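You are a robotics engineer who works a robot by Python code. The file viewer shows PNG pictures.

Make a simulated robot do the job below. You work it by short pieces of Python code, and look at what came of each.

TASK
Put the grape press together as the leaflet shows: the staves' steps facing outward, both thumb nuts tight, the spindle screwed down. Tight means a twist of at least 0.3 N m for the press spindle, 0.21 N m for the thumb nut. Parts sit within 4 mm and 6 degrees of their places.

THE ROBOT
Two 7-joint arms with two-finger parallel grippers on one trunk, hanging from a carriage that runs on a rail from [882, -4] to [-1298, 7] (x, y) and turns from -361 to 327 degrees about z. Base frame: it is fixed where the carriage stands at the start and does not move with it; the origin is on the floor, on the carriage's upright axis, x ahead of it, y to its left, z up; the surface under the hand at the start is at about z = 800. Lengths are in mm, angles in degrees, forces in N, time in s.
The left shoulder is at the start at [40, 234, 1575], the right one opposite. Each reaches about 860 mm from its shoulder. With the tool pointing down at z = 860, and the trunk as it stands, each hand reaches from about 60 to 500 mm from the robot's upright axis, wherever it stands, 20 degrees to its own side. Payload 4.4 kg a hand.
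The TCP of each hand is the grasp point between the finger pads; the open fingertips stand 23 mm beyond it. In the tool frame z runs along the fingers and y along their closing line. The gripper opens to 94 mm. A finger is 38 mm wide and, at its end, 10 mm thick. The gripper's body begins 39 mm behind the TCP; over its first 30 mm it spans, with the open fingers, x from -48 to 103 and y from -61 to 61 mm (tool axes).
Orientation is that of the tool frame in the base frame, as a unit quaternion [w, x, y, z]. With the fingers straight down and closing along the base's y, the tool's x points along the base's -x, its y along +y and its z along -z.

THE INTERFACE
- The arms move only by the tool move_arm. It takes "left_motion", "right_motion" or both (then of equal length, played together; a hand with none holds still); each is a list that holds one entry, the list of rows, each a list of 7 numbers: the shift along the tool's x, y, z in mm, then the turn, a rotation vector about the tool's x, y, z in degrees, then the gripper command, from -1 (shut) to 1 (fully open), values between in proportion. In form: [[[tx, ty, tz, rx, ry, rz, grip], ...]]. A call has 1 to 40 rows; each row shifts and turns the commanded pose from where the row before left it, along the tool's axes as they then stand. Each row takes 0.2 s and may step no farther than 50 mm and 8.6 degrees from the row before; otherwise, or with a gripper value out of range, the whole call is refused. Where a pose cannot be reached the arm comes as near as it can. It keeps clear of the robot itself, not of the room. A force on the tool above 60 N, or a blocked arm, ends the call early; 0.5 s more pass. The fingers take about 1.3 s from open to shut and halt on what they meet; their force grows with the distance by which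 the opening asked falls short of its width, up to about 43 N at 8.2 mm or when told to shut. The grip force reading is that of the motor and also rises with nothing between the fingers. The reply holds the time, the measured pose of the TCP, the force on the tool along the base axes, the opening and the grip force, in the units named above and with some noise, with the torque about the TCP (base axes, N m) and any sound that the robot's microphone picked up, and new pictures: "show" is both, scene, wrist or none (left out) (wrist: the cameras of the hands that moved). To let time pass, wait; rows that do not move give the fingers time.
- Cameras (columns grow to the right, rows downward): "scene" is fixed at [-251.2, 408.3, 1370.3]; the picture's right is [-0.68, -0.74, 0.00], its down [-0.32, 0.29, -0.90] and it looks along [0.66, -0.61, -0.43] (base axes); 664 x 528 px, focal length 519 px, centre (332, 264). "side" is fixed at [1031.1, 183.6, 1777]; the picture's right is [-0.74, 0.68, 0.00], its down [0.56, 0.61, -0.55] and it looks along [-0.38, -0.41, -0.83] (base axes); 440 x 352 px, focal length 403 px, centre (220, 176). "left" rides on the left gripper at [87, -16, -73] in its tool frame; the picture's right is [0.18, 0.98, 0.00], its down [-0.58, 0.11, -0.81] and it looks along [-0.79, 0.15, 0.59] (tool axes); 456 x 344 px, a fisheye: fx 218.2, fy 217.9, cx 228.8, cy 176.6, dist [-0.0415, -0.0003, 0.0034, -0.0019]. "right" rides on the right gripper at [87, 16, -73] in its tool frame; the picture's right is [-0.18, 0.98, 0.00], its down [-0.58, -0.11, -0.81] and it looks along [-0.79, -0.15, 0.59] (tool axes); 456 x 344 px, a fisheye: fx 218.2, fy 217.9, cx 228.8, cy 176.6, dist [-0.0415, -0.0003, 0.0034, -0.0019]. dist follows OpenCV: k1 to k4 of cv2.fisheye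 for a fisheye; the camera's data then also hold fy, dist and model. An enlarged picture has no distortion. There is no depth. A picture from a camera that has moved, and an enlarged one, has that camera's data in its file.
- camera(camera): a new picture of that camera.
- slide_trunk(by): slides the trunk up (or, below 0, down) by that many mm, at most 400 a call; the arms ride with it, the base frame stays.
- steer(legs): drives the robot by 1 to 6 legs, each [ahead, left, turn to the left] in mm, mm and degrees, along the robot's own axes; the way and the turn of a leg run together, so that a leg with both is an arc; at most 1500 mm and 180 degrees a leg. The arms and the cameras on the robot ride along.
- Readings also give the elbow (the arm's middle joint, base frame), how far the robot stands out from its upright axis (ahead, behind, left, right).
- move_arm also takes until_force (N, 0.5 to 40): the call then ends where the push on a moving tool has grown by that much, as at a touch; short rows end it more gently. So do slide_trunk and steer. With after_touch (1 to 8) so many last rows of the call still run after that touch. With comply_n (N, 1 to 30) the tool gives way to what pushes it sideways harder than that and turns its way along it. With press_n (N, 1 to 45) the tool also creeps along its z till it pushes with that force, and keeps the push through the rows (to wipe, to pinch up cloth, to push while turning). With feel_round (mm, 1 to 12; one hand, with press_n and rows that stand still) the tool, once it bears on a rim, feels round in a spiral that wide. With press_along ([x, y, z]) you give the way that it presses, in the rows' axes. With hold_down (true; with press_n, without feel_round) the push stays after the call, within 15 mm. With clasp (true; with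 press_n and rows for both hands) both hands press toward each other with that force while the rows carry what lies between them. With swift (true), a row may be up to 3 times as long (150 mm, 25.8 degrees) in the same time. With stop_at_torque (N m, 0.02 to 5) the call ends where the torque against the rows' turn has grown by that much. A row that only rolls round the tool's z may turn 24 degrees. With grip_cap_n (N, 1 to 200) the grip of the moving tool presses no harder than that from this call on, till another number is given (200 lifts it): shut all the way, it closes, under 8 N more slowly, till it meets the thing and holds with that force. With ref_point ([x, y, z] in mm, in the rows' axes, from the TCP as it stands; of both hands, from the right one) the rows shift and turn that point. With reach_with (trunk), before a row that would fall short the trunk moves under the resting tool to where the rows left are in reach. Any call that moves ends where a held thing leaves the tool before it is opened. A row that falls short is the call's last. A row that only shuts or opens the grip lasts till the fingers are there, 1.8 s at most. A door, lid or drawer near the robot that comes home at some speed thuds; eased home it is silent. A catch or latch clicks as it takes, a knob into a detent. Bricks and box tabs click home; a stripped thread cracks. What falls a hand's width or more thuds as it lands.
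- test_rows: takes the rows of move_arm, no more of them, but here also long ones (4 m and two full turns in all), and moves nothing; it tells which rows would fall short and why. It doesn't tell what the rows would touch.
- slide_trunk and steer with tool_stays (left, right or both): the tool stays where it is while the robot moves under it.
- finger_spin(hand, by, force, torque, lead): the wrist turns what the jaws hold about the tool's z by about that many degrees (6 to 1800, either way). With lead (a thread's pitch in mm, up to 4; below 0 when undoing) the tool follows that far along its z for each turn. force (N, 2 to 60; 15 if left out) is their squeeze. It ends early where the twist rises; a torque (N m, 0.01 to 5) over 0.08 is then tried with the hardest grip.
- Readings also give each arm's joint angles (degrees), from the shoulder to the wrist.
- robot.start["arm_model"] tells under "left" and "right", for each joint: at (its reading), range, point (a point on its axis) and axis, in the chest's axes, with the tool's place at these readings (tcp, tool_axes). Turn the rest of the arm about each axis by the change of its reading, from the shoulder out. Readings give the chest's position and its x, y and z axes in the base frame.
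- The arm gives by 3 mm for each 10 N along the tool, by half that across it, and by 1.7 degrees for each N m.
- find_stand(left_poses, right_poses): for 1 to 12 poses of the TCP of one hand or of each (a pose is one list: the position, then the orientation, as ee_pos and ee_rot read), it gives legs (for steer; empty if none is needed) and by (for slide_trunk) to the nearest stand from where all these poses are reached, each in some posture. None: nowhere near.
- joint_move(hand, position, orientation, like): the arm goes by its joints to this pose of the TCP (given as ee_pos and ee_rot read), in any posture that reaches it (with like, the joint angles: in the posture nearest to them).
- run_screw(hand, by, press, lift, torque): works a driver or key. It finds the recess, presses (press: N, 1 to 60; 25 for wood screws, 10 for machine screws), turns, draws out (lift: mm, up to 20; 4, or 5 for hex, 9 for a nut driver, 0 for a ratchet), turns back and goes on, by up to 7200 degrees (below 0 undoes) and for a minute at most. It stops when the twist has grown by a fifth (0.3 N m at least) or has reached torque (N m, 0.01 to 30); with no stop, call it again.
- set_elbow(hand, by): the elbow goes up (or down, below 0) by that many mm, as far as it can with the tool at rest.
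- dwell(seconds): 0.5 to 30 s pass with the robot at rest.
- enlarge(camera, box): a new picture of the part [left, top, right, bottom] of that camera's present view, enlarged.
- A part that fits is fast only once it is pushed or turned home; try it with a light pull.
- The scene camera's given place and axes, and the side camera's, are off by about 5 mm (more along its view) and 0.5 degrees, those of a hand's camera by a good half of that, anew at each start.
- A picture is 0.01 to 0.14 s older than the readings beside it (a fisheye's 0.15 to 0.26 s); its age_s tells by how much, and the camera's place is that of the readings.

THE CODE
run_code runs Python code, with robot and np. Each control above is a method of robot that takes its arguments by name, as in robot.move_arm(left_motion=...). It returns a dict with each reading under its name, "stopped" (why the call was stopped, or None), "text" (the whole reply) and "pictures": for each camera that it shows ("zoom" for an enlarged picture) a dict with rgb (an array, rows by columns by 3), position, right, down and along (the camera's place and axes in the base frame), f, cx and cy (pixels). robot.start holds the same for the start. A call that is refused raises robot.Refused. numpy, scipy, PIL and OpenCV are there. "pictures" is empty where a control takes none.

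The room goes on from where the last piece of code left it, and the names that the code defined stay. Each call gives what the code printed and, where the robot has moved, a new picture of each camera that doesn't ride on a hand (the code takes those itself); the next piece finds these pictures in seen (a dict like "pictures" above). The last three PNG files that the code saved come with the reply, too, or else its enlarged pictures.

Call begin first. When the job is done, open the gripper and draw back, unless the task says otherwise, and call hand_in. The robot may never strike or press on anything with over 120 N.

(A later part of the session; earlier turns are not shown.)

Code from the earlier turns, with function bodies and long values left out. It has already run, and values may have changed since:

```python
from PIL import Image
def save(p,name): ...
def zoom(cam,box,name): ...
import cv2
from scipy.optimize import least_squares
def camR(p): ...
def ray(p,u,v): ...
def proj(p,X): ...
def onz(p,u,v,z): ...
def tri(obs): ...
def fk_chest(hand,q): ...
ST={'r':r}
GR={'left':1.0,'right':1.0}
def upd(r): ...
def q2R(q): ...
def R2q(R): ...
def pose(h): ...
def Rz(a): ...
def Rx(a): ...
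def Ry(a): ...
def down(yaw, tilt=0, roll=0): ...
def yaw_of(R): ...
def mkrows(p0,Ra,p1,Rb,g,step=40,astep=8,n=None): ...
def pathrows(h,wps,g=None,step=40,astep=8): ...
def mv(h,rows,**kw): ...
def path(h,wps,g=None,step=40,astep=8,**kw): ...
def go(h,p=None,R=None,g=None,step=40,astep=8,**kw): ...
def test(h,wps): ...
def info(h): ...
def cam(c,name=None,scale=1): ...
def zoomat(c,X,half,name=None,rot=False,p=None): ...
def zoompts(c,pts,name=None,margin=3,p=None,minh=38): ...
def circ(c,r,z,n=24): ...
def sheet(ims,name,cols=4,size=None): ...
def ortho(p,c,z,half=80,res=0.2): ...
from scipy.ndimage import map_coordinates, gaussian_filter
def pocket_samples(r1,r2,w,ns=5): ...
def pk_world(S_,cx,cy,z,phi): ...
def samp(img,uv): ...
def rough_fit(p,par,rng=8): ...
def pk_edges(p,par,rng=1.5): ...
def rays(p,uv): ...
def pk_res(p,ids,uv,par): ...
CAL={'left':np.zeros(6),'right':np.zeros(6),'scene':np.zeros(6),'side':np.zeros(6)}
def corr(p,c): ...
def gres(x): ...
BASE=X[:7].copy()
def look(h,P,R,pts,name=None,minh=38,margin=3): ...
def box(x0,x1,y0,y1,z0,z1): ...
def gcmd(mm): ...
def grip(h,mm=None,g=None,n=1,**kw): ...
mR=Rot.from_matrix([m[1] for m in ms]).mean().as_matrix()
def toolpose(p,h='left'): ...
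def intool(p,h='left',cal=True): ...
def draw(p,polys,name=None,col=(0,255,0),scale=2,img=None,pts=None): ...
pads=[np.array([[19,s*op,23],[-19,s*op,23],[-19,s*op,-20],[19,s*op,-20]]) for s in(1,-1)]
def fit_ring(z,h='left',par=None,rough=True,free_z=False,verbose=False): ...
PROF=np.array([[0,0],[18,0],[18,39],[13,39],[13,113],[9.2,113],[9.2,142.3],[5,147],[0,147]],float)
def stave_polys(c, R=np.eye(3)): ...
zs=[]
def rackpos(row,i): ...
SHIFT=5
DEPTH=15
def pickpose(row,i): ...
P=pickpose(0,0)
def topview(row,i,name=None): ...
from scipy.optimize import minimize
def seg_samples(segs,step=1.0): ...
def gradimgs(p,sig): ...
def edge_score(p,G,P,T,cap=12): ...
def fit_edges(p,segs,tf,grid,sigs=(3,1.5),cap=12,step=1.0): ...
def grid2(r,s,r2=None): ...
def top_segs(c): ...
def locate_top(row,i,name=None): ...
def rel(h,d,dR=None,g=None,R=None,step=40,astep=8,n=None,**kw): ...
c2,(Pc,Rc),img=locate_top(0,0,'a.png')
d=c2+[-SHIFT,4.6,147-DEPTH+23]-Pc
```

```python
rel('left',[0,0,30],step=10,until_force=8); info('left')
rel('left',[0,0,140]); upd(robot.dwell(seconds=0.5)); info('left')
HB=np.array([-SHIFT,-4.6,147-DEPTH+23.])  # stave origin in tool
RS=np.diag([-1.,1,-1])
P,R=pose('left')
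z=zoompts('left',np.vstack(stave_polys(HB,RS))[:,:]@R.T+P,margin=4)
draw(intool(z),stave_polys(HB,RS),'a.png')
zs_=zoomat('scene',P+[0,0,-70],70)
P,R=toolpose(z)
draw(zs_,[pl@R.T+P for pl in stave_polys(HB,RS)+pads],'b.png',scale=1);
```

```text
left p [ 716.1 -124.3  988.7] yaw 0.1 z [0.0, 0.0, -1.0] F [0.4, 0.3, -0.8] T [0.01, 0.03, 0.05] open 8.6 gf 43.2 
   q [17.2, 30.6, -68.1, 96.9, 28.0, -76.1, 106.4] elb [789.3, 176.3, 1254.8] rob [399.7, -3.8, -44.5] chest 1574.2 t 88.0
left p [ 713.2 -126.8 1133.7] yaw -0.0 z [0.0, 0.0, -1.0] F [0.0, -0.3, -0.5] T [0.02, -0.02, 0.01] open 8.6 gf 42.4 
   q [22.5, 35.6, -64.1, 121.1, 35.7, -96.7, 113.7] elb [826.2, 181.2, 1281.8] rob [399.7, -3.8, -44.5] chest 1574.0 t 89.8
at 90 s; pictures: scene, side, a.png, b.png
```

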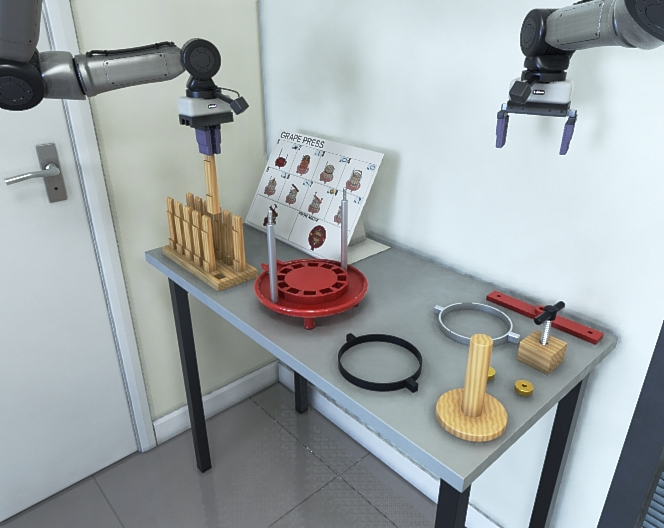

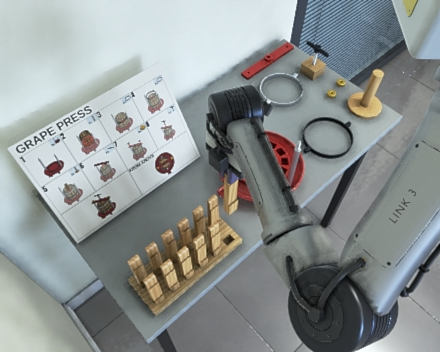

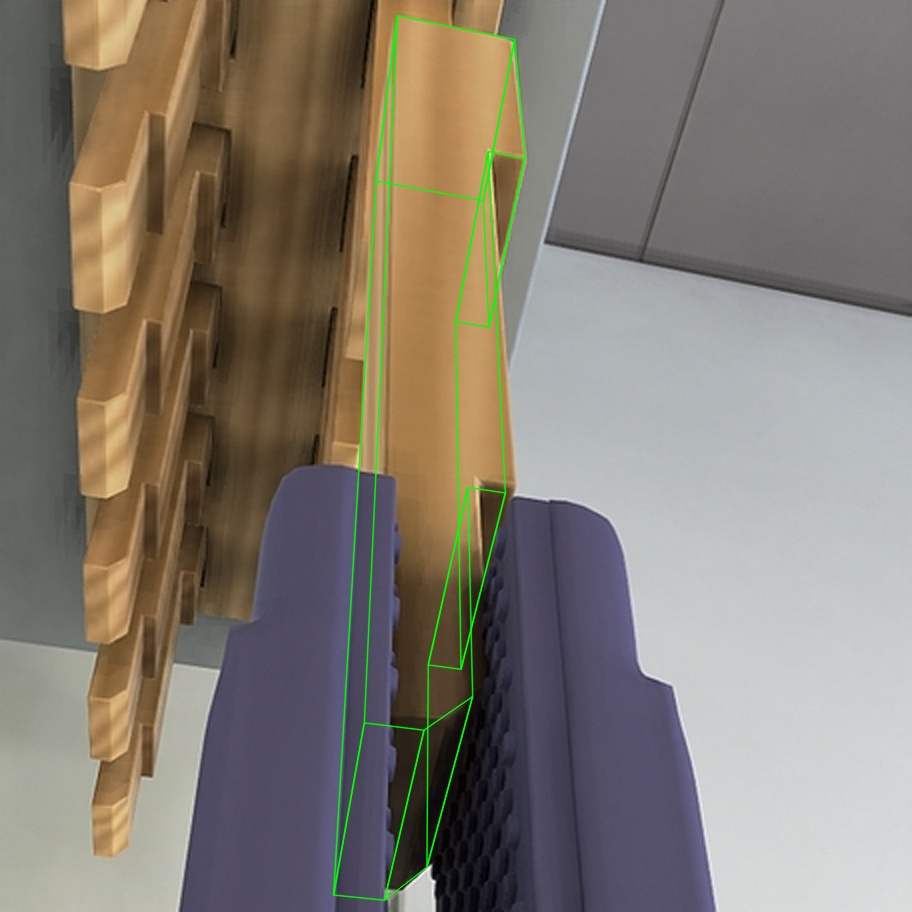

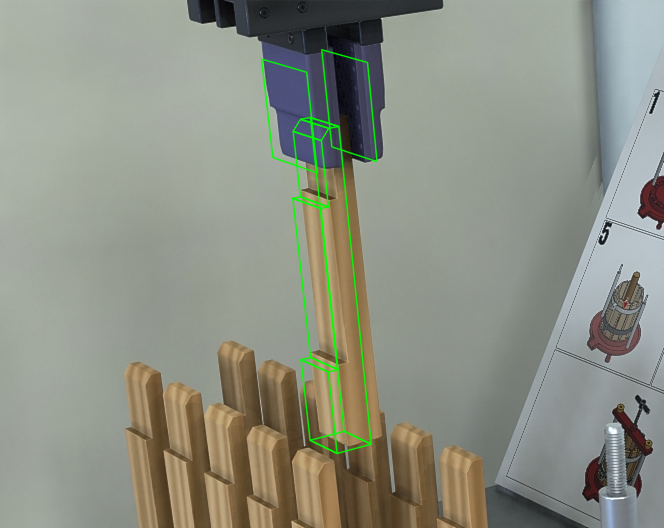

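```python
YAW={'left':0.0,'right':-70.0}
def ypath(h,wps,**kw):
    # wps: (pos, unwrapped yaw); tool straight down
    out=[]; p=pose(h)[0]; y=YAW[h]
    for P_,Y_ in wps:
        P_=p if P_ is None else np.array(P_,float); Y_=y if Y_ is None else Y_
        n=max(1,int(np.ceil(abs(Y_-y)/80)))
        for j in range(1,n+1): out.append((p+(P_-p)*j/n,down(y+(Y_-y)*j/n)))
        p,y=P_,Y_
    t=test(h,out)
    if 'every row' not in t: raise Exception(t)
    r=path(h,out,**kw)
    if r['stopped']: raise Exception('stopped')
    YAW[h]=y; return r
def pang(k): return BASE[3]+15+30*k
def pyaw(k):
    y=(pang(k)-90)%360
    return y-360 if y>60 else y
def stave_in_pocket(k,par=None,h=0):
    par=BASE if par is None else par
    a=np.radians(par[3]+15+30*k); rm=(par[4]+par[5])/2-9
    return np.array([par[0]+rm*np.cos(a),par[1]+rm*np.sin(a),par[2]+h]),Rz(np.degrees(a)-90)
PLACED=[]; PD=18
def occl_mask(p,hulls,dil=5):
    m=np.zeros(p['rgb'].shape[:2],np.uint8)
    for hpts in hulls:
        c=(hpts-p['position'])@camR(p)
        if (c[:,2]<5).any(): 
            hpts=hpts[c[:,2]>5]
            if len(hpts)<3: continue
        uv=np.clip(proj(p,hpts),-2e4,2e4); cv2.fillConvexPoly(m,cv2.convexHull(np.round(uv).astype(np.int32)),1)
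    return cv2.dilate(m,np.ones((2*dil+1,2*dil+1),np.uint8))
def foot_segs(c):
    x=-12
    S_=[((x,0,0),(x,18,0)),((x,0,0),(x,0,25)),((x,18,0),(x,18,39)),((x,18,39),(x,13,39)),((x,0,0),(x,18,0))]
    return [(c+RS@np.array(a,float),c+RS@np.array(b,float)) for a,b in S_]
def fit_foot(z,hb,rng=3):
    zt=intool(z)
    x,s=fit_edges(zt,foot_segs(hb),lambda x,P,T:(P+np.outer(P[:,2]/hb[2],[x[0],x[1],0]),T),grid2(rng,0.3),sigs=(2,1.0),cap=25,step=0.5)
    return hb+[x[0],x[1],0],s
def ring_segs(par,ks):
    out=[]
    for k in ks:
        a=np.radians(par[3]+15+30*k); er=np.array([np.cos(a),np.sin(a),0]); et=np.array([-np.sin(a),np.cos(a),0]); c=np.array(par[:3])
        q=[c+er*r_+et*t for r_,t in((par[4],-par[6]),(par[4],par[6]),(par[5],par[6]),(par[5],-par[6]))]
        out+=[(q[j],q[(j+1)%4]) for j in range(4)]
    return out
def fit_ring2(zc,mask,par,ks,free_z=False,rng=5):
    par=np.array(par,float); g=gaussian_filter(zc['rgb'].astype(float)[...,0],1.0); H,W=g.shape
    S_=pocket_samples(*par[4:],ns=9); S_=S_[np.isin(S_[:,0],ks)]
    def vis(P):
        uv=proj(zc,P); ok=(uv[:,0]>4)&(uv[:,0]<W-4)&(uv[:,1]>4)&(uv[:,1]<H-4); ii=np.clip(uv.astype(int),0,[W-1,H-1])
        return ok&(mask[ii[:,1],ii[:,0]]==0)
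    best=None
    for dx,dy in grid2(rng,0.4):
        P,N=pk_world(S_,par[0]+dx,par[1]+dy,par[2],par[3]); ok=vis(P)
        if ok.sum()<5: continue
        s=np.nansum(np.clip(samp(g,proj(zc,P[ok]+N[ok]*.6))-samp(g,proj(zc,P[ok]-N[ok]*.6)),-50,50))/max(ok.sum(),15)
        if best is None or s>best[0]: best=(s,dx,dy)
    par[:2]+=best[1:]
    for it in range(2):
        P,N=pk_world(S_,*par[:4]); ts=np.arange(-1.0,1.01,0.05)
        pr=np.stack([samp(g,proj(zc,P+N*t)) for t in ts],1); d=pr[:,8:]-pr[:,:-8]; tt=ts[4:-4]
        ok=vis(P)&~np.isnan(d).any(1); d=np.nan_to_num(d); i=d.argmax(1); ok&=(d.max(1)>12)&(i>0)&(i<len(tt)-1)
        uv=proj(zc,P+N*tt[i][:,None])[ok]; ids=S_[ok,:2].astype(int); p0=par.copy()
        f=least_squares(lambda x: np.concatenate([pk_res(zc,ids,uv,[*x,*par[4:]]),[(x[2]-BASE[2])*(0.15 if free_z else 10),(x[3]-BASE[3])*1.0]]),par[:4],loss='soft_l1',f_scale=0.2); par[:4]=f.x
    return par,len(ids),float(np.median(abs(f.fun))),uv
def measure(k,hb,name=None,wide=False):
    P,R=pose('left'); c,Rs=stave_in_pocket(k)
    ks=[j for j in range(12) if j not in PLACED]
    pts=np.vstack([np.array(ring_segs(BASE,[k,(k+1)%12])).reshape(-1,3),np.array(foot_segs(hb)).reshape(-1,3)@R.T+P])
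    z=zoompts('left',pts,margin=4); zc=corr(z,CAL['left']); Pc,Rc=toolpose(z)
    hb2,s=fit_foot(z,hb)
    hulls=[np.vstack(stave_polys(hb2,RS))@Rc.T+Pc]
    for j in PLACED:
        cj,Rj=stave_in_pocket(j,h=-PD); v=np.vstack(stave_polys(cj,Rj)); v[:,2]=np.maximum(v[:,2],BASE[2]); hulls.append(v)
    m=occl_mask(zc,hulls)
    par,n,res,uv=fit_ring2(zc,m,BASE,ks,free_z=True)
    c,Rs=stave_in_pocket(k,par); foot=Pc+Rc@hb2; e=c-foot
    img=draw(zc,[np.array(s_) for s_ in ring_segs(par,ks)],col=(0,255,255),scale=2)
    img=draw(intool(z),[np.array(s_) for s_ in foot_segs(hb2)],img=img,scale=2)
    for u,v in uv: cv2.circle(img,(int(u*2),int(v*2)),2,(255,255,0),-1)
    if name: Image.fromarray(img).save(name)
    et=Rc.T@e; dyaw=(par[3]+15+30*k-90-yaw_of(Rc)+180)%360-180
    print(' foot',hb2,'s%.1f'%s,'ring',par[:4]-BASE[:4],n,'%.2f'%res,'err tool',et,'dyaw %.2f'%dyaw,'tilt',np.round(Rc[:2,2]*57.3,2))
    return e,hb2,dyaw,img
def hover_pose(k,hb,h):
    c,Rs=stave_in_pocket(k,h=h); R=down(pyaw(k)); return c-R@hb
k=6
Ph=hover_pose(k,HB,8)
ypath('left',[([700,-140,1170],0),([620,-222,1170],-90),([Ph[0],Ph[1],1170],pyaw(k)),(Ph+[0,0,20],None)]); go('left',Ph,down(pyaw(k))); upd(robot.dwell(seconds=0.5)); info('left')
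e,hb,dyaw,img=measure(k,HB,'a.png')
zoomat('scene',stave_in_pocket(k)[0],55,'b.png');
```

```text
left p [ 446.  -241.9 1027. ] yaw 105.9 z [0.001, 0.002, -1.0] F [-0.3, -0.1, 0.0] T [0.02, 0.01, 0.04] open 8.6 gf 43.4 
   q [48.2, -9.8, -120.7, 85.0, 48.0, -70.2, -95.4] elb [716.2, -113.9, 1323.9] rob [399.7, -3.8, -44.5] chest 1575.3 t 99.2
 foot [ -5.06  -5.06 155.  ] s16.1 ring [-2.16  0.4  -0.27 -0.02] 65 0.15 err tool [-0.24  0.72 10.61] dyaw 0.40 tilt [0.05 0.03]
at 99 s; pictures: scene, side, a.png, b.png
```

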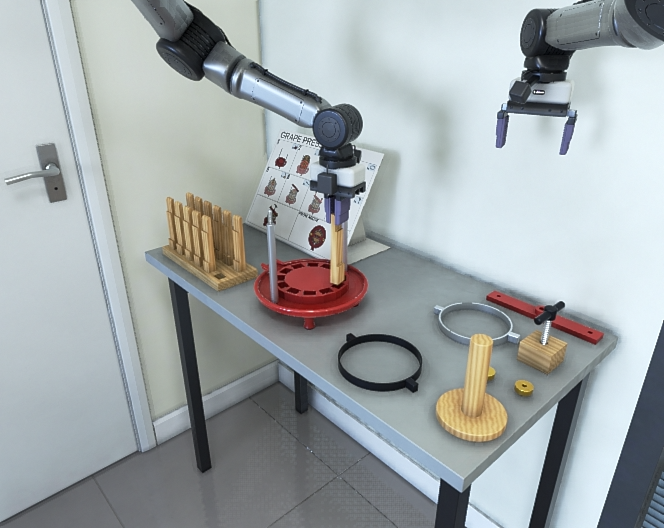

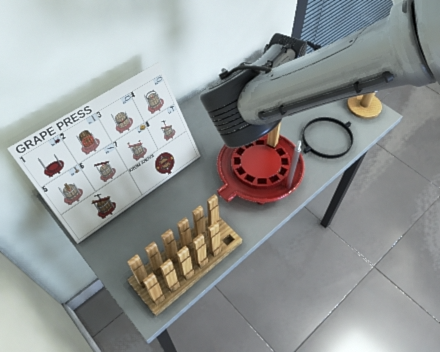

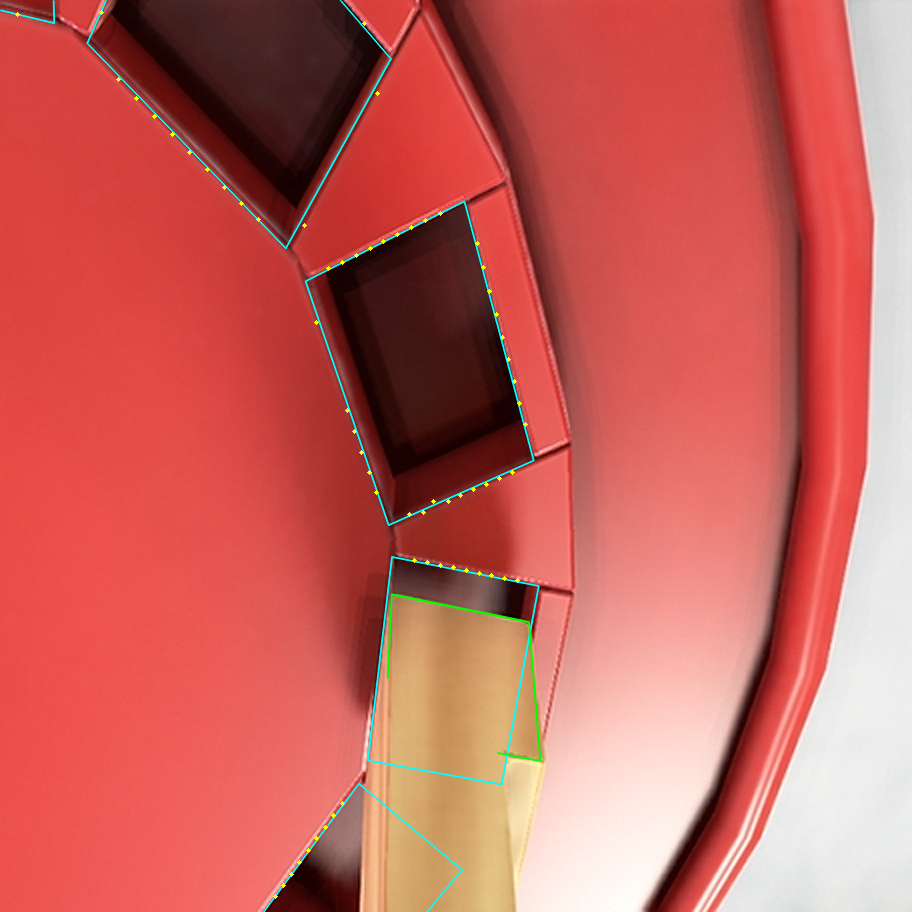

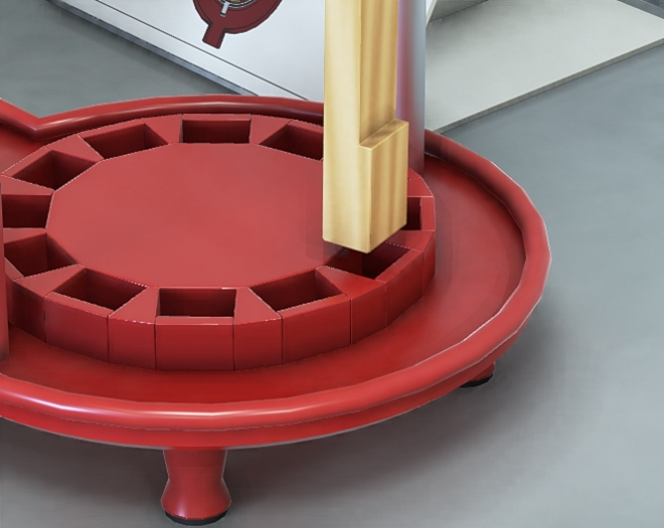

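```python
rel('left',e+[0,0,4],Rz(dyaw)); upd(robot.dwell(seconds=0.5))
e,hb,dyaw,img=measure(k,hb,'a.png')
if np.hypot(e[0],e[1])>0.45:
    rel('left',e+[0,0,2.5]); upd(robot.dwell(seconds=0.5))
    e,hb,dyaw,img=measure(k,hb,'a.png')
z0=pose('left')[0][2]
rows=mkrows([0,0,0],pose('left')[1],e+[0,0,1.5],pose('left')[1],-1,n=1)+[[0,0,2,0,0,0,-1]]*6
r=mv('left',rows,until_force=4); info('left'); print('down',z0-pose('left')[0][2],'gap was',-e[2])
zoomat('scene',stave_in_pocket(k)[0],55,'b.png');
```

```text
foot [ -5.06  -5.09 155.  ] s18.6 ring [-2.65 -0.13 -1.85  0.14] 64 0.16 err tool [-0.55 -0.31  4.15] dyaw -0.03 tilt [0.12 0.03]
 foot [ -5.01  -5.03 155.  ] s18.5 ring [-1.52 -0.34 -0.32  0.11] 78 0.18 err tool [ 0.78 -1.11  1.1 ] dyaw 0.04 tilt [0.09 0.07]
left p [ 445.7 -241.7 1009. ] yaw 106.6 z [0.0, -0.0, -1.0] F [0.5, -0.5, -0.8] T [-0.14, 0.12, 0.03] open 8.6 gf 42.9 
   q [46.4, -10.1, -121.4, 81.2, 47.3, -68.0, -96.5] elb [709.3, -108.3, 1308.4] rob [399.7, -3.8, -44.5] chest 1575.3 t 103.1
down 10.899999999999977 gap was 1.097569511720394
at 103 s; pictures: scene, side, a.png, b.png
```

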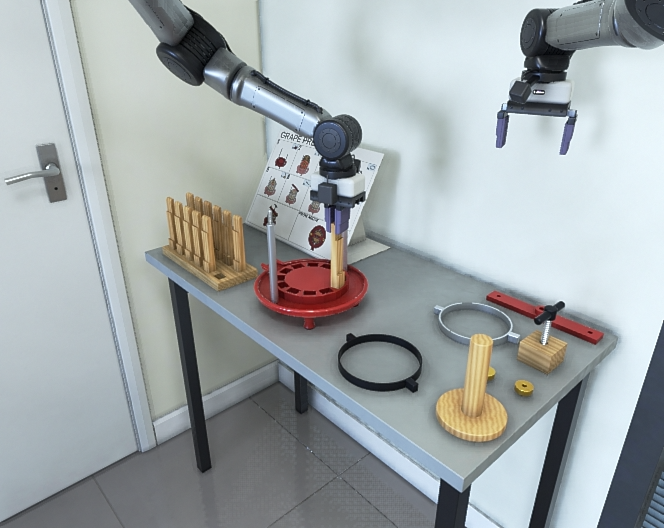

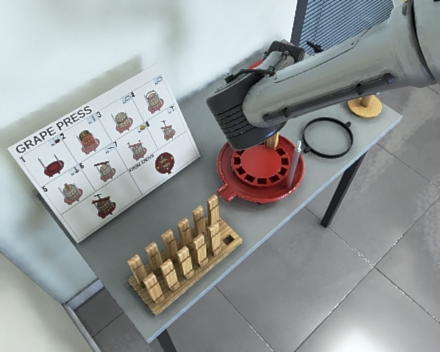

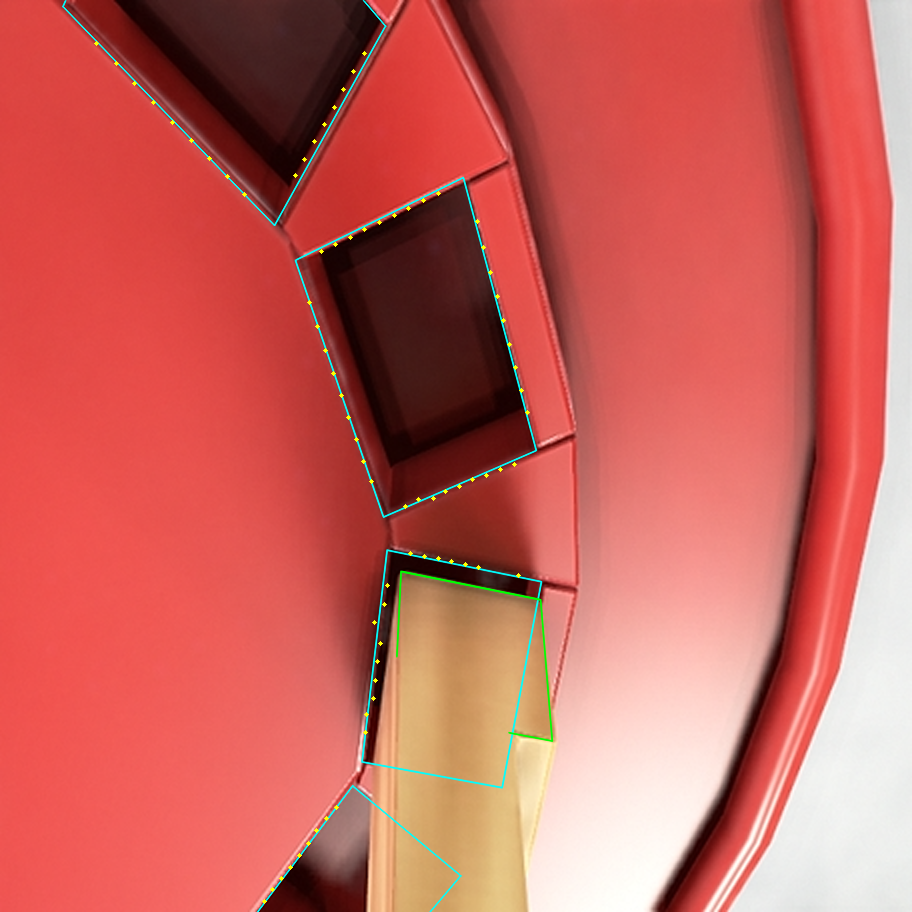

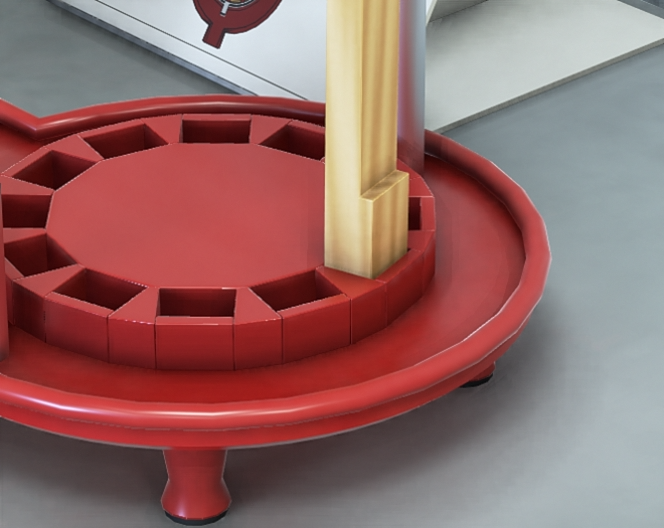

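```python
r=mv('left',[[0,0,2,0,0,0,-1]]*7,until_force=5); info('left'); print('down',z0-pose('left')[0][2])
upd(robot.dwell(seconds=0.5)); print(ST['r']['left_mean force'])
p=cam('left','a.png',2); print(toolpose(p)[0])
zoomat('scene',[470,-260,1010],70,'b.png');
```

```text
STOPPED: stopped in row 6 (left hand): the force on the tool changed by as much as was asked; the commanded pose now lies on the row's line, as far along as the tool got
left p [ 445.4 -242.4 1000.2] yaw 106.5 z [-0.002, 0.001, -1.0] F [0.2, -0.7, -0.3] T [-0.14, 0.16, 0.04] open 8.6 gf 42.7 
   q [45.7, -10.2, -121.7, 79.8, 47.1, -67.1, -97.1] elb [702.7, -103.7, 1310.6] rob [399.7, -3.8, -44.5] chest 1575.2 t 104.8
down 19.699999999999932
[-1.54, -0.92, -0.05]
[ 446.71 -242.88 1000.51]
at 105 s; pictures: scene, side, a.png, b.png
```

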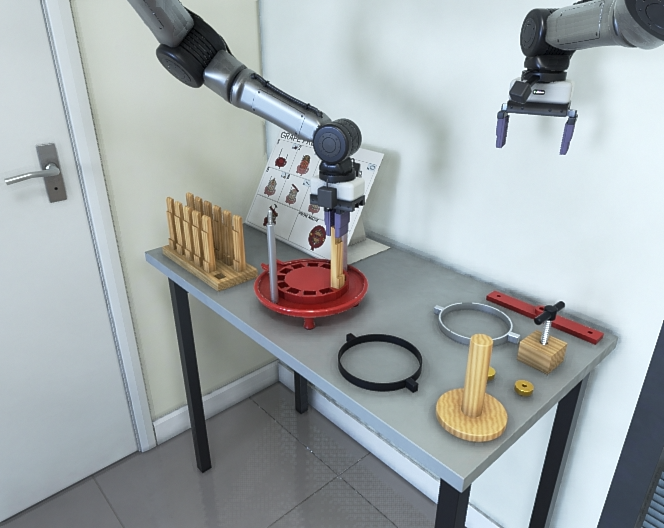

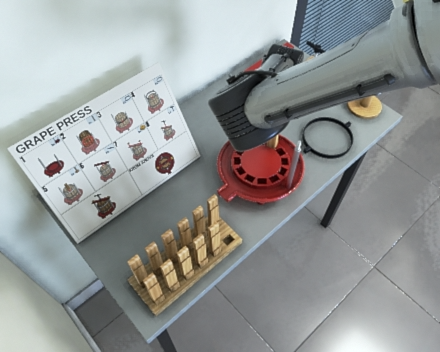

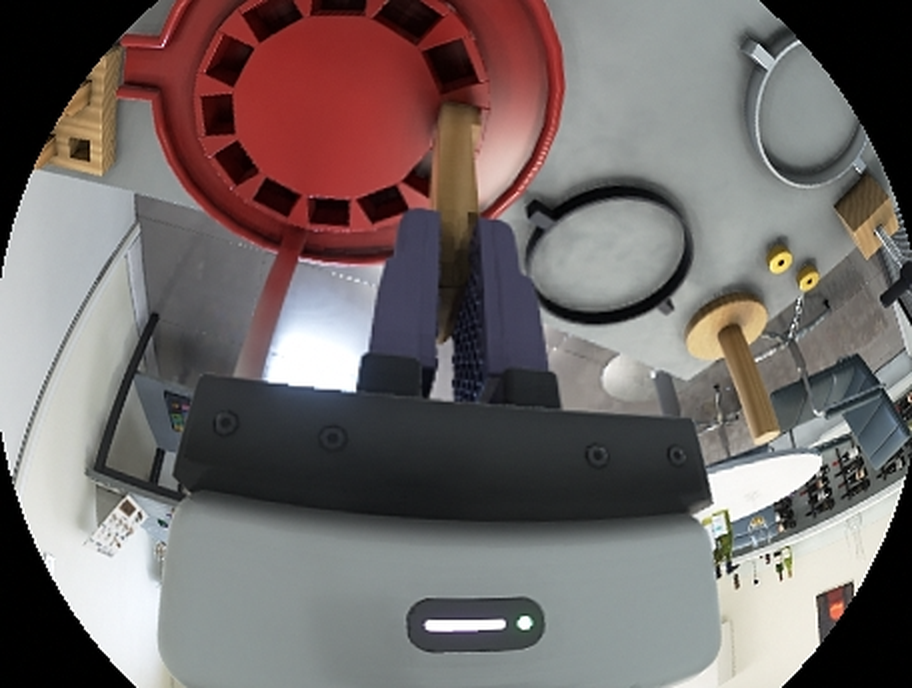

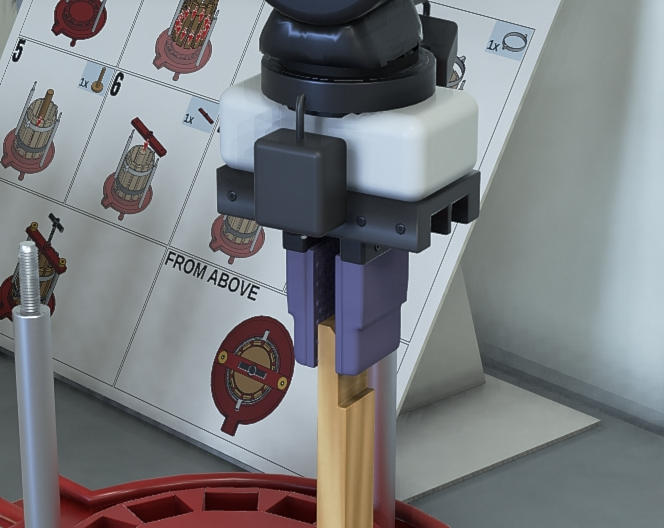

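```python
grip('left',19); upd(robot.dwell(seconds=0.5)); info('left')
rel('left',[0,0,32],step=12); grip('left',g=gcmd(1)); upd(robot.dwell(seconds=0.5)); info('left')
zoomat('scene',[470,-260,960],70,'a.png')
r=mv('left',[[0,0,2,0,0,0,GR['left']]]*10,until_force=6); info('left'); print(r['text'][:300])
p=cam('left'); print(toolpose(p)[0])
zoomat('scene',[470,-260,960],70,'b.png')
rel('left',[0,0,30],step=15); info('left')
```

```text
left p [ 446.8 -241.5 1001. ] yaw 106.5 z [0.002, 0.009, -1.0] F [0.5, 0.8, 0.1] T [0.0, 0.02, -0.01] open 18.6 gf 0.1 
   q [45.7, -10.4, -121.8, 79.6, 47.5, -67.5, -97.2] elb [702.7, -103.7, 1310.6] rob [399.7, -3.8, -44.5] chest 1575.3 t 106.7
left p [ 447.6 -239.2 1033.9] yaw 106.5 z [0.002, 0.009, -1.0] F [0.3, 0.8, -0.7] T [-0.01, -0.02, 0.02] open 0.0 gf 33.7 
   q [48.6, -9.5, -120.1, 86.2, 48.3, -71.4, -94.7] elb [719.1, -109.9, 1322.1] rob [399.7, -3.8, -44.5] chest 1575.3 t 108.9
STOPPED: stopped in row 9 (left hand): the force on the tool changed by as much as was asked; the commanded pose now lies on the row's line, as far along as the tool got
left p [ 447.4 -242.2 1020.4] yaw 106.5 z [0.002, 0.009, -1.0] F [0.8, 0.5, 0.4] T [-0.02, 0.02, 0.0] open 0.0 gf 33.3 
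   q [47.4, -9.8, -120.7, 83.3, 47.9, -69.8, -95.9] elb [712.8, -107.7, 1317.2] rob [399.7, -3.8, -44.5] chest 1575.2 t 111.3
t: 111.3
left_ee_pos: [447.4, -242.2, 1020.4]
left_ee_rot: [-0.004, 0.801, -0.598, -0.002]
left_force: [0.8, 0.5, 0.4]
left_wrist_torque: [-0.02, 0.02, 0.0]
left_opening: 0.0
left_finger_force: 33.3
left_joint angles: [47.4, -9.8, -120.7, 83.3, 47.9, -69.8, -95.9]
left_elbow: [712.8, -107.7, 1317.2]
[ 446.27 -244.28 1020.51]
left p [ 448.  -241.8 1048.7] yaw 106.5 z [0.002, 0.009, -1.0] F [0.4, 0.0, -0.4] T [-0.01, 0.0, 0.0] open 0.0 gf 32.8 
   q [49.9, -9.1, -119.1, 88.8, 49.0, -73.1, -94.0] elb [723.5, -113.2, 1327.2] rob [399.7, -3.8, -44.5] chest 1575.3 t 112.2
at 112 s; pictures: scene, side, a.png, b.png
```

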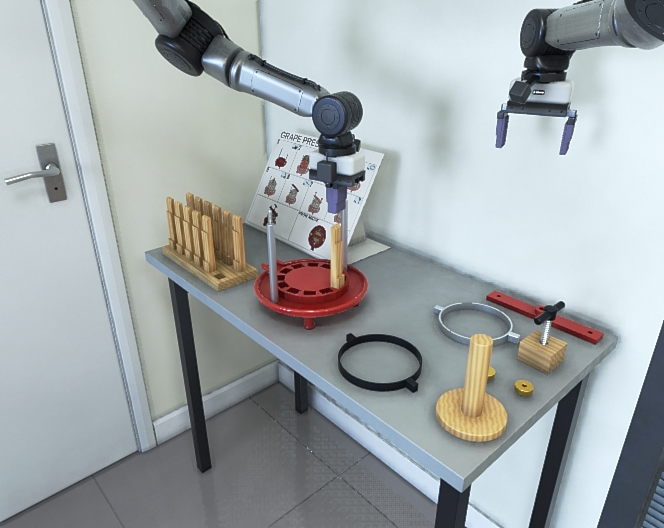

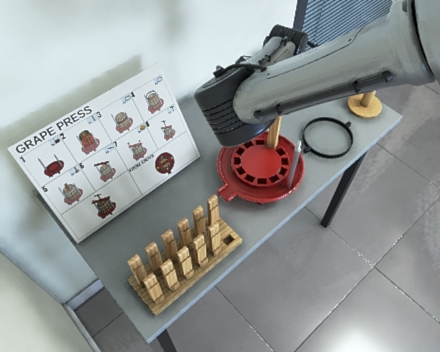

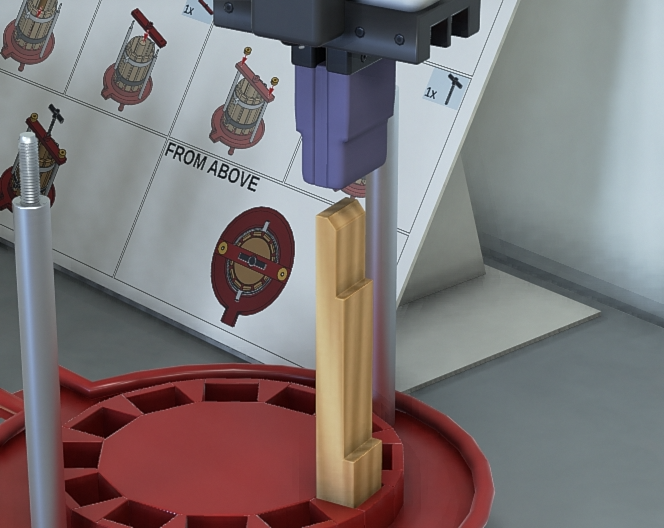

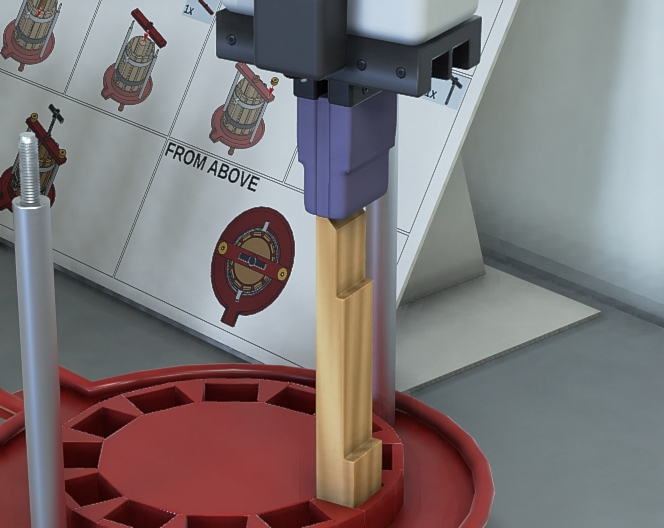

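```python
CAL['left'][:3]+=mR.T@np.array([0,0,-4.5]); BASE[2]+=4.5; print(CAL['left'],BASE)
PLACED=[6]
def rackpos(row,i):
    return np.array([717.5+45*i-0.3*row,-131.5-54*row-0.2*i,809.0])
DEPTH=16
def pick(row,i,shift=5,depth=16):
    c=rackpos(row,i); P=c+[-shift,4.6,147-depth+23]
    p=pose('left')[0]; GR['left']=gcmd(34)
    ypath('left',[([p[0],p[1],max(p[2],1075)],None),([600,-200,1110],YAW['left']*0.5),(P+[0,0,70],0),(P+[0,0,27],0)])
    upd(robot.dwell(seconds=0.5))
    c2,(Pc,Rc),img=locate_top(row,i)
    d=c2+[-shift,4.6,147-depth+23]-Pc
    dR=down(-0.3)@Rc.T
    r=rel('left',d,dR,step=10,until_force=6)
    if r['stopped']: raise Exception('touch on the way down')
    grip('left',g=-1); r=upd(robot.dwell(seconds=0.5))
    print(' grip',r['left_opening'],r['left_finger_force'],r['left_mean force'])
    if not 7<r['left_opening']<10.5: raise Exception('bad grip')
    r=rel('left',[0,0,24],step=8,until_force=8)
    if r['stopped']: raise Exception('snag on lift')
    rel('left',[0,0,1178-pose('left')[0][2]])
    return np.array([-shift,-4.9,147-depth+23.]),img
def carry(k,hb,h=9):
    Ph=hover_pose(k,hb,h); y=pyaw(k)
    ypath('left',[([630,-222,1178],y*0.45),([Ph[0],Ph[1],1178],y)])
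    upd(robot.dwell(seconds=0.5))
    go('left',Ph+[0,0,15],down(y),step=25); go('left',Ph,down(y)); upd(robot.dwell(seconds=0.5))
def insert(k,hb,name='a.png',stop_short=0):
    e,hb,dyaw,img=measure(k,hb,name)
    if np.hypot(*e[:2])>1.6 or abs(dyaw)>0.7:
        if np.hypot(*e[:2])>7: raise Exception('far off')
        rel('left',e+[0,0,6],Rz(dyaw)); upd(robot.dwell(seconds=0.5)); e,hb,dyaw,img=measure(k,hb,name)
    for att in range(5):
        R=pose('left')[1]; z0=pose('left')[0][2]; gap=-e[2]
        rows=mkrows([0,0,0],R,e+[0,0,2.5],R,-1,n=1)+[[0,0,2.3,0,0,0,-1]]*5
        r=robot.move_arm(left_motion=[rows],until_force=4); upd(r)
        dep=z0-pose('left')[0][2]-gap
        print('  attempt',att,'depth %.1f'%dep,'stopped' if r['stopped'] else '',r['left_force'],r['left_wrist_torque'])
        if not r['stopped'] or dep>4.5: break
        rel('left',[0,0,3.5]); upd(robot.dwell(seconds=0.5))
        e,hb,dyaw,img=measure(k,hb,name)
    else: raise Exception('not in')
    left=18-dep-stop_short+(4 if stop_short==0 else 0); n=int(np.ceil(left/2))
    if left>0.5:
        r=robot.move_arm(left_motion=[[[0,0,left/n,0,0,0,-1]]*n],until_force=6); upd(r)
    dep=z0-pose('left')[0][2]-gap
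    print('  final depth %.1f'%dep,'z',pose('left')[0][2],'stopped' if r['stopped'] else '',r['left_force'],r['left_wrist_torque'])
    return dep,img
def release(k,push=False,op=18):
    grip('left',op); upd(robot.dwell(seconds=0.5))
    rel('left',[0,0,1034-pose('left')[0][2]],step=10)
    if push:
        grip('left',g=gcmd(3))
        r=robot.move_arm(left_motion=[[[0,0,2,0,0,0,GR['left']]]*10],until_force=6); upd(r); print('  push z',pose('left')[0][2],bool(r['stopped']))
    rel('left',[0,0,1080-pose('left')[0][2]],step=25)
    if k not in PLACED: PLACED.append(k)
hb,img=pick(1,0); Image.fromarray(img).save('b.png')
k=7; carry(k,hb); dep,img=insert(k,hb); info('left')
zoomat('scene',[490,-260,950],70,'c.png');
```

```text
[ 3.95  1.38  3.69 -0.16 -0.29  0.49] [ 503.24 -220.49  868.27    1.24   54.76   74.58   12.84]
top offset [0.71 0.41] score 10.2
 grip 8.3 43.2 [0.19, 0.1, -0.27]
 foot [ -5.86  -4.4  154.  ] s17.4 ring [-0.39 -0.98  2.96  0.63] 64 0.17 err tool [2.55 1.   6.8 ] dyaw 0.45 tilt [0.2 0.1]
 foot [ -5.78  -4.53 154.  ] s17.2 ring [-0.49 -1.19  1.67  0.54] 62 0.19 err tool [-0.23 -0.21  5.13] dyaw 0.39 tilt [0.09 0.19]
  attempt 0 depth 8.5  [0.1, -0.2, 0.0] [0.13, -0.04, -0.01]
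  final depth 22.2 z 1002.7 stopped [1.0, 0.1, 0.2] [0.09, -0.03, 0.02]
left p [ 464.8 -268.9 1002.7] yaw 136.6 z [0.001, 0.004, -1.0] F [1.0, 0.1, 0.2] T [0.09, -0.03, 0.02] open 8.3 gf 43.0 
   q [46.4, -10.4, -118.4, 75.8, 49.4, -67.0, -72.9] elb [703.7, -106.0, 1312.3] rob [399.7, -3.8, -44.5] chest 1574.8 t 140.6
at 141 s; pictures: scene, side, b.png, a.png, c.png
```

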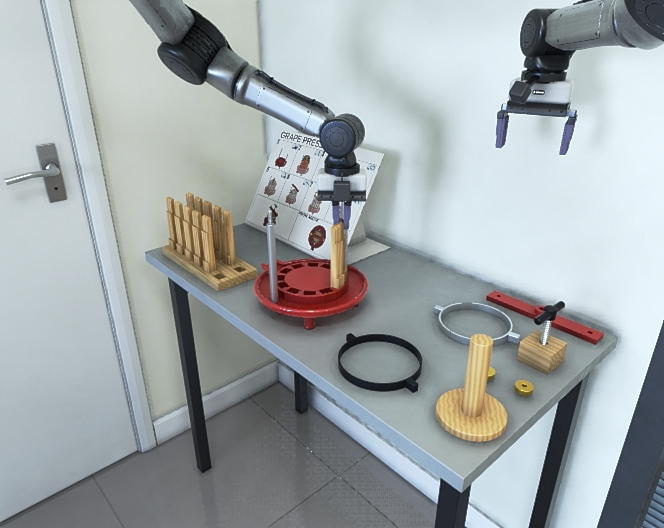

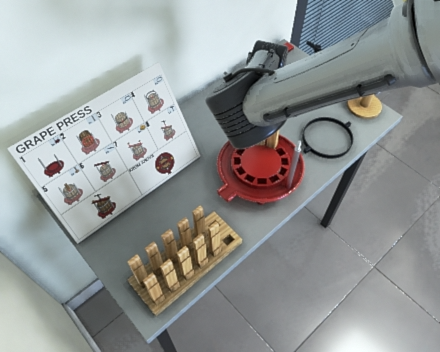

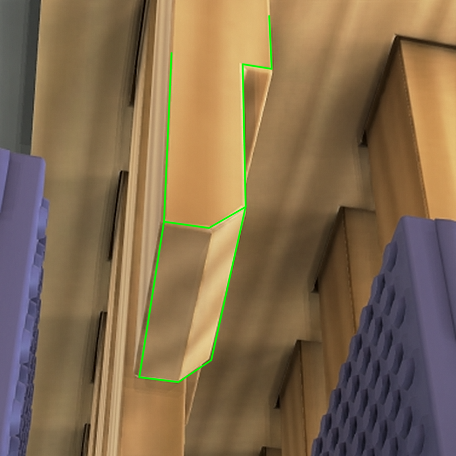

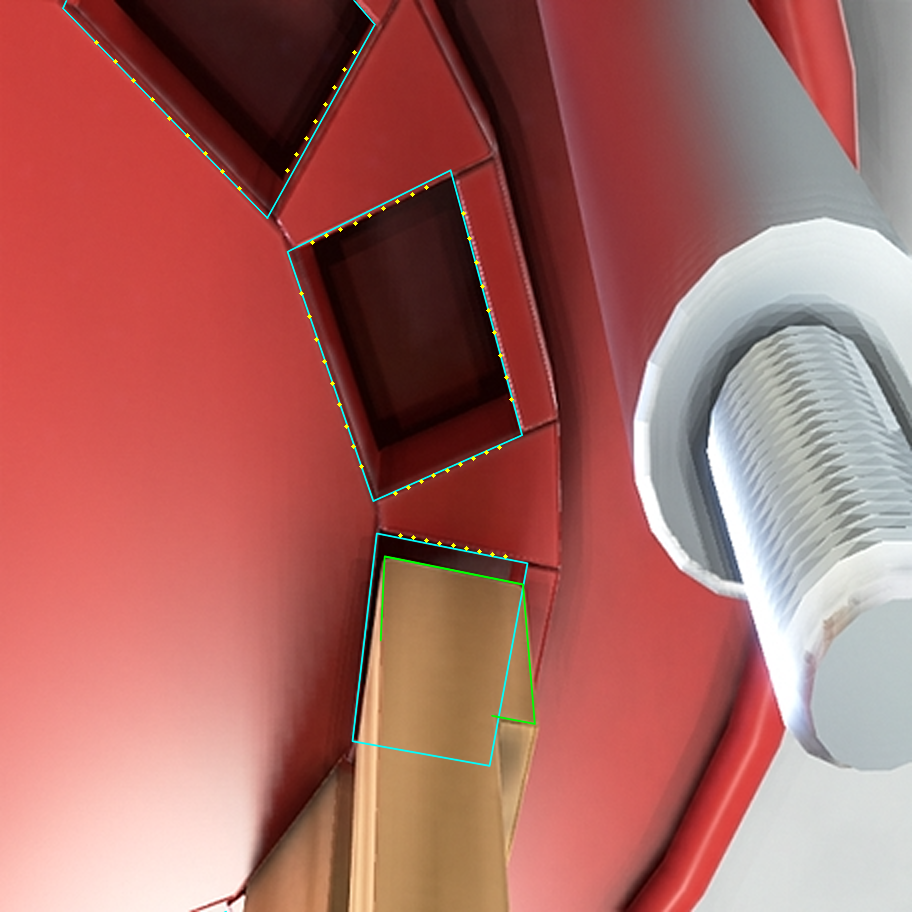

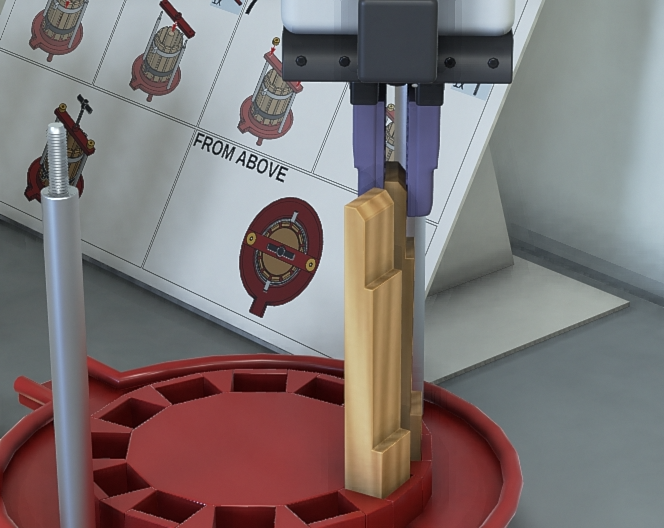

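```python
release(7)
def cycle(k,row,i,name='a.png'):
    print('== pocket',k,'from',row,i)
    near=k in(2,3,8,9)
    hb,img=pick(row,i,depth=13 if near else 16)
    carry(k,hb); dep,img=insert(k,hb,name,stop_short=5 if near else 0)
    if dep<(9 if near else 15): raise Exception('shallow')
    release(k,push=near)
cycle(8,0,1)
zoomat('scene',[500,-230,950],75,'c.png');
```

```text
== pocket 8 from 0 1
top offset [1.53 1.16] score 9.9
 grip 8.7 43.0 [-0.27, 0.08, -0.19]
 foot [ -6.96  -4.68 157.  ] s21.2 ring [-0.63 -2.85  1.52  0.44] 64 0.15 err tool [1.28 0.01 8.16] dyaw 0.54 tilt [-0.03 -0.01]
  attempt 0 depth 8.9  [-0.2, 0.7, -0.3] [0.04, 0.0, 0.0]
  final depth 11.9 z 1014.5  [-2.2, 0.5, 0.2] [0.02, 0.28, 0.0]
  push z 1020.1 True
at 176 s; pictures: scene, side, a.png, c.png
```

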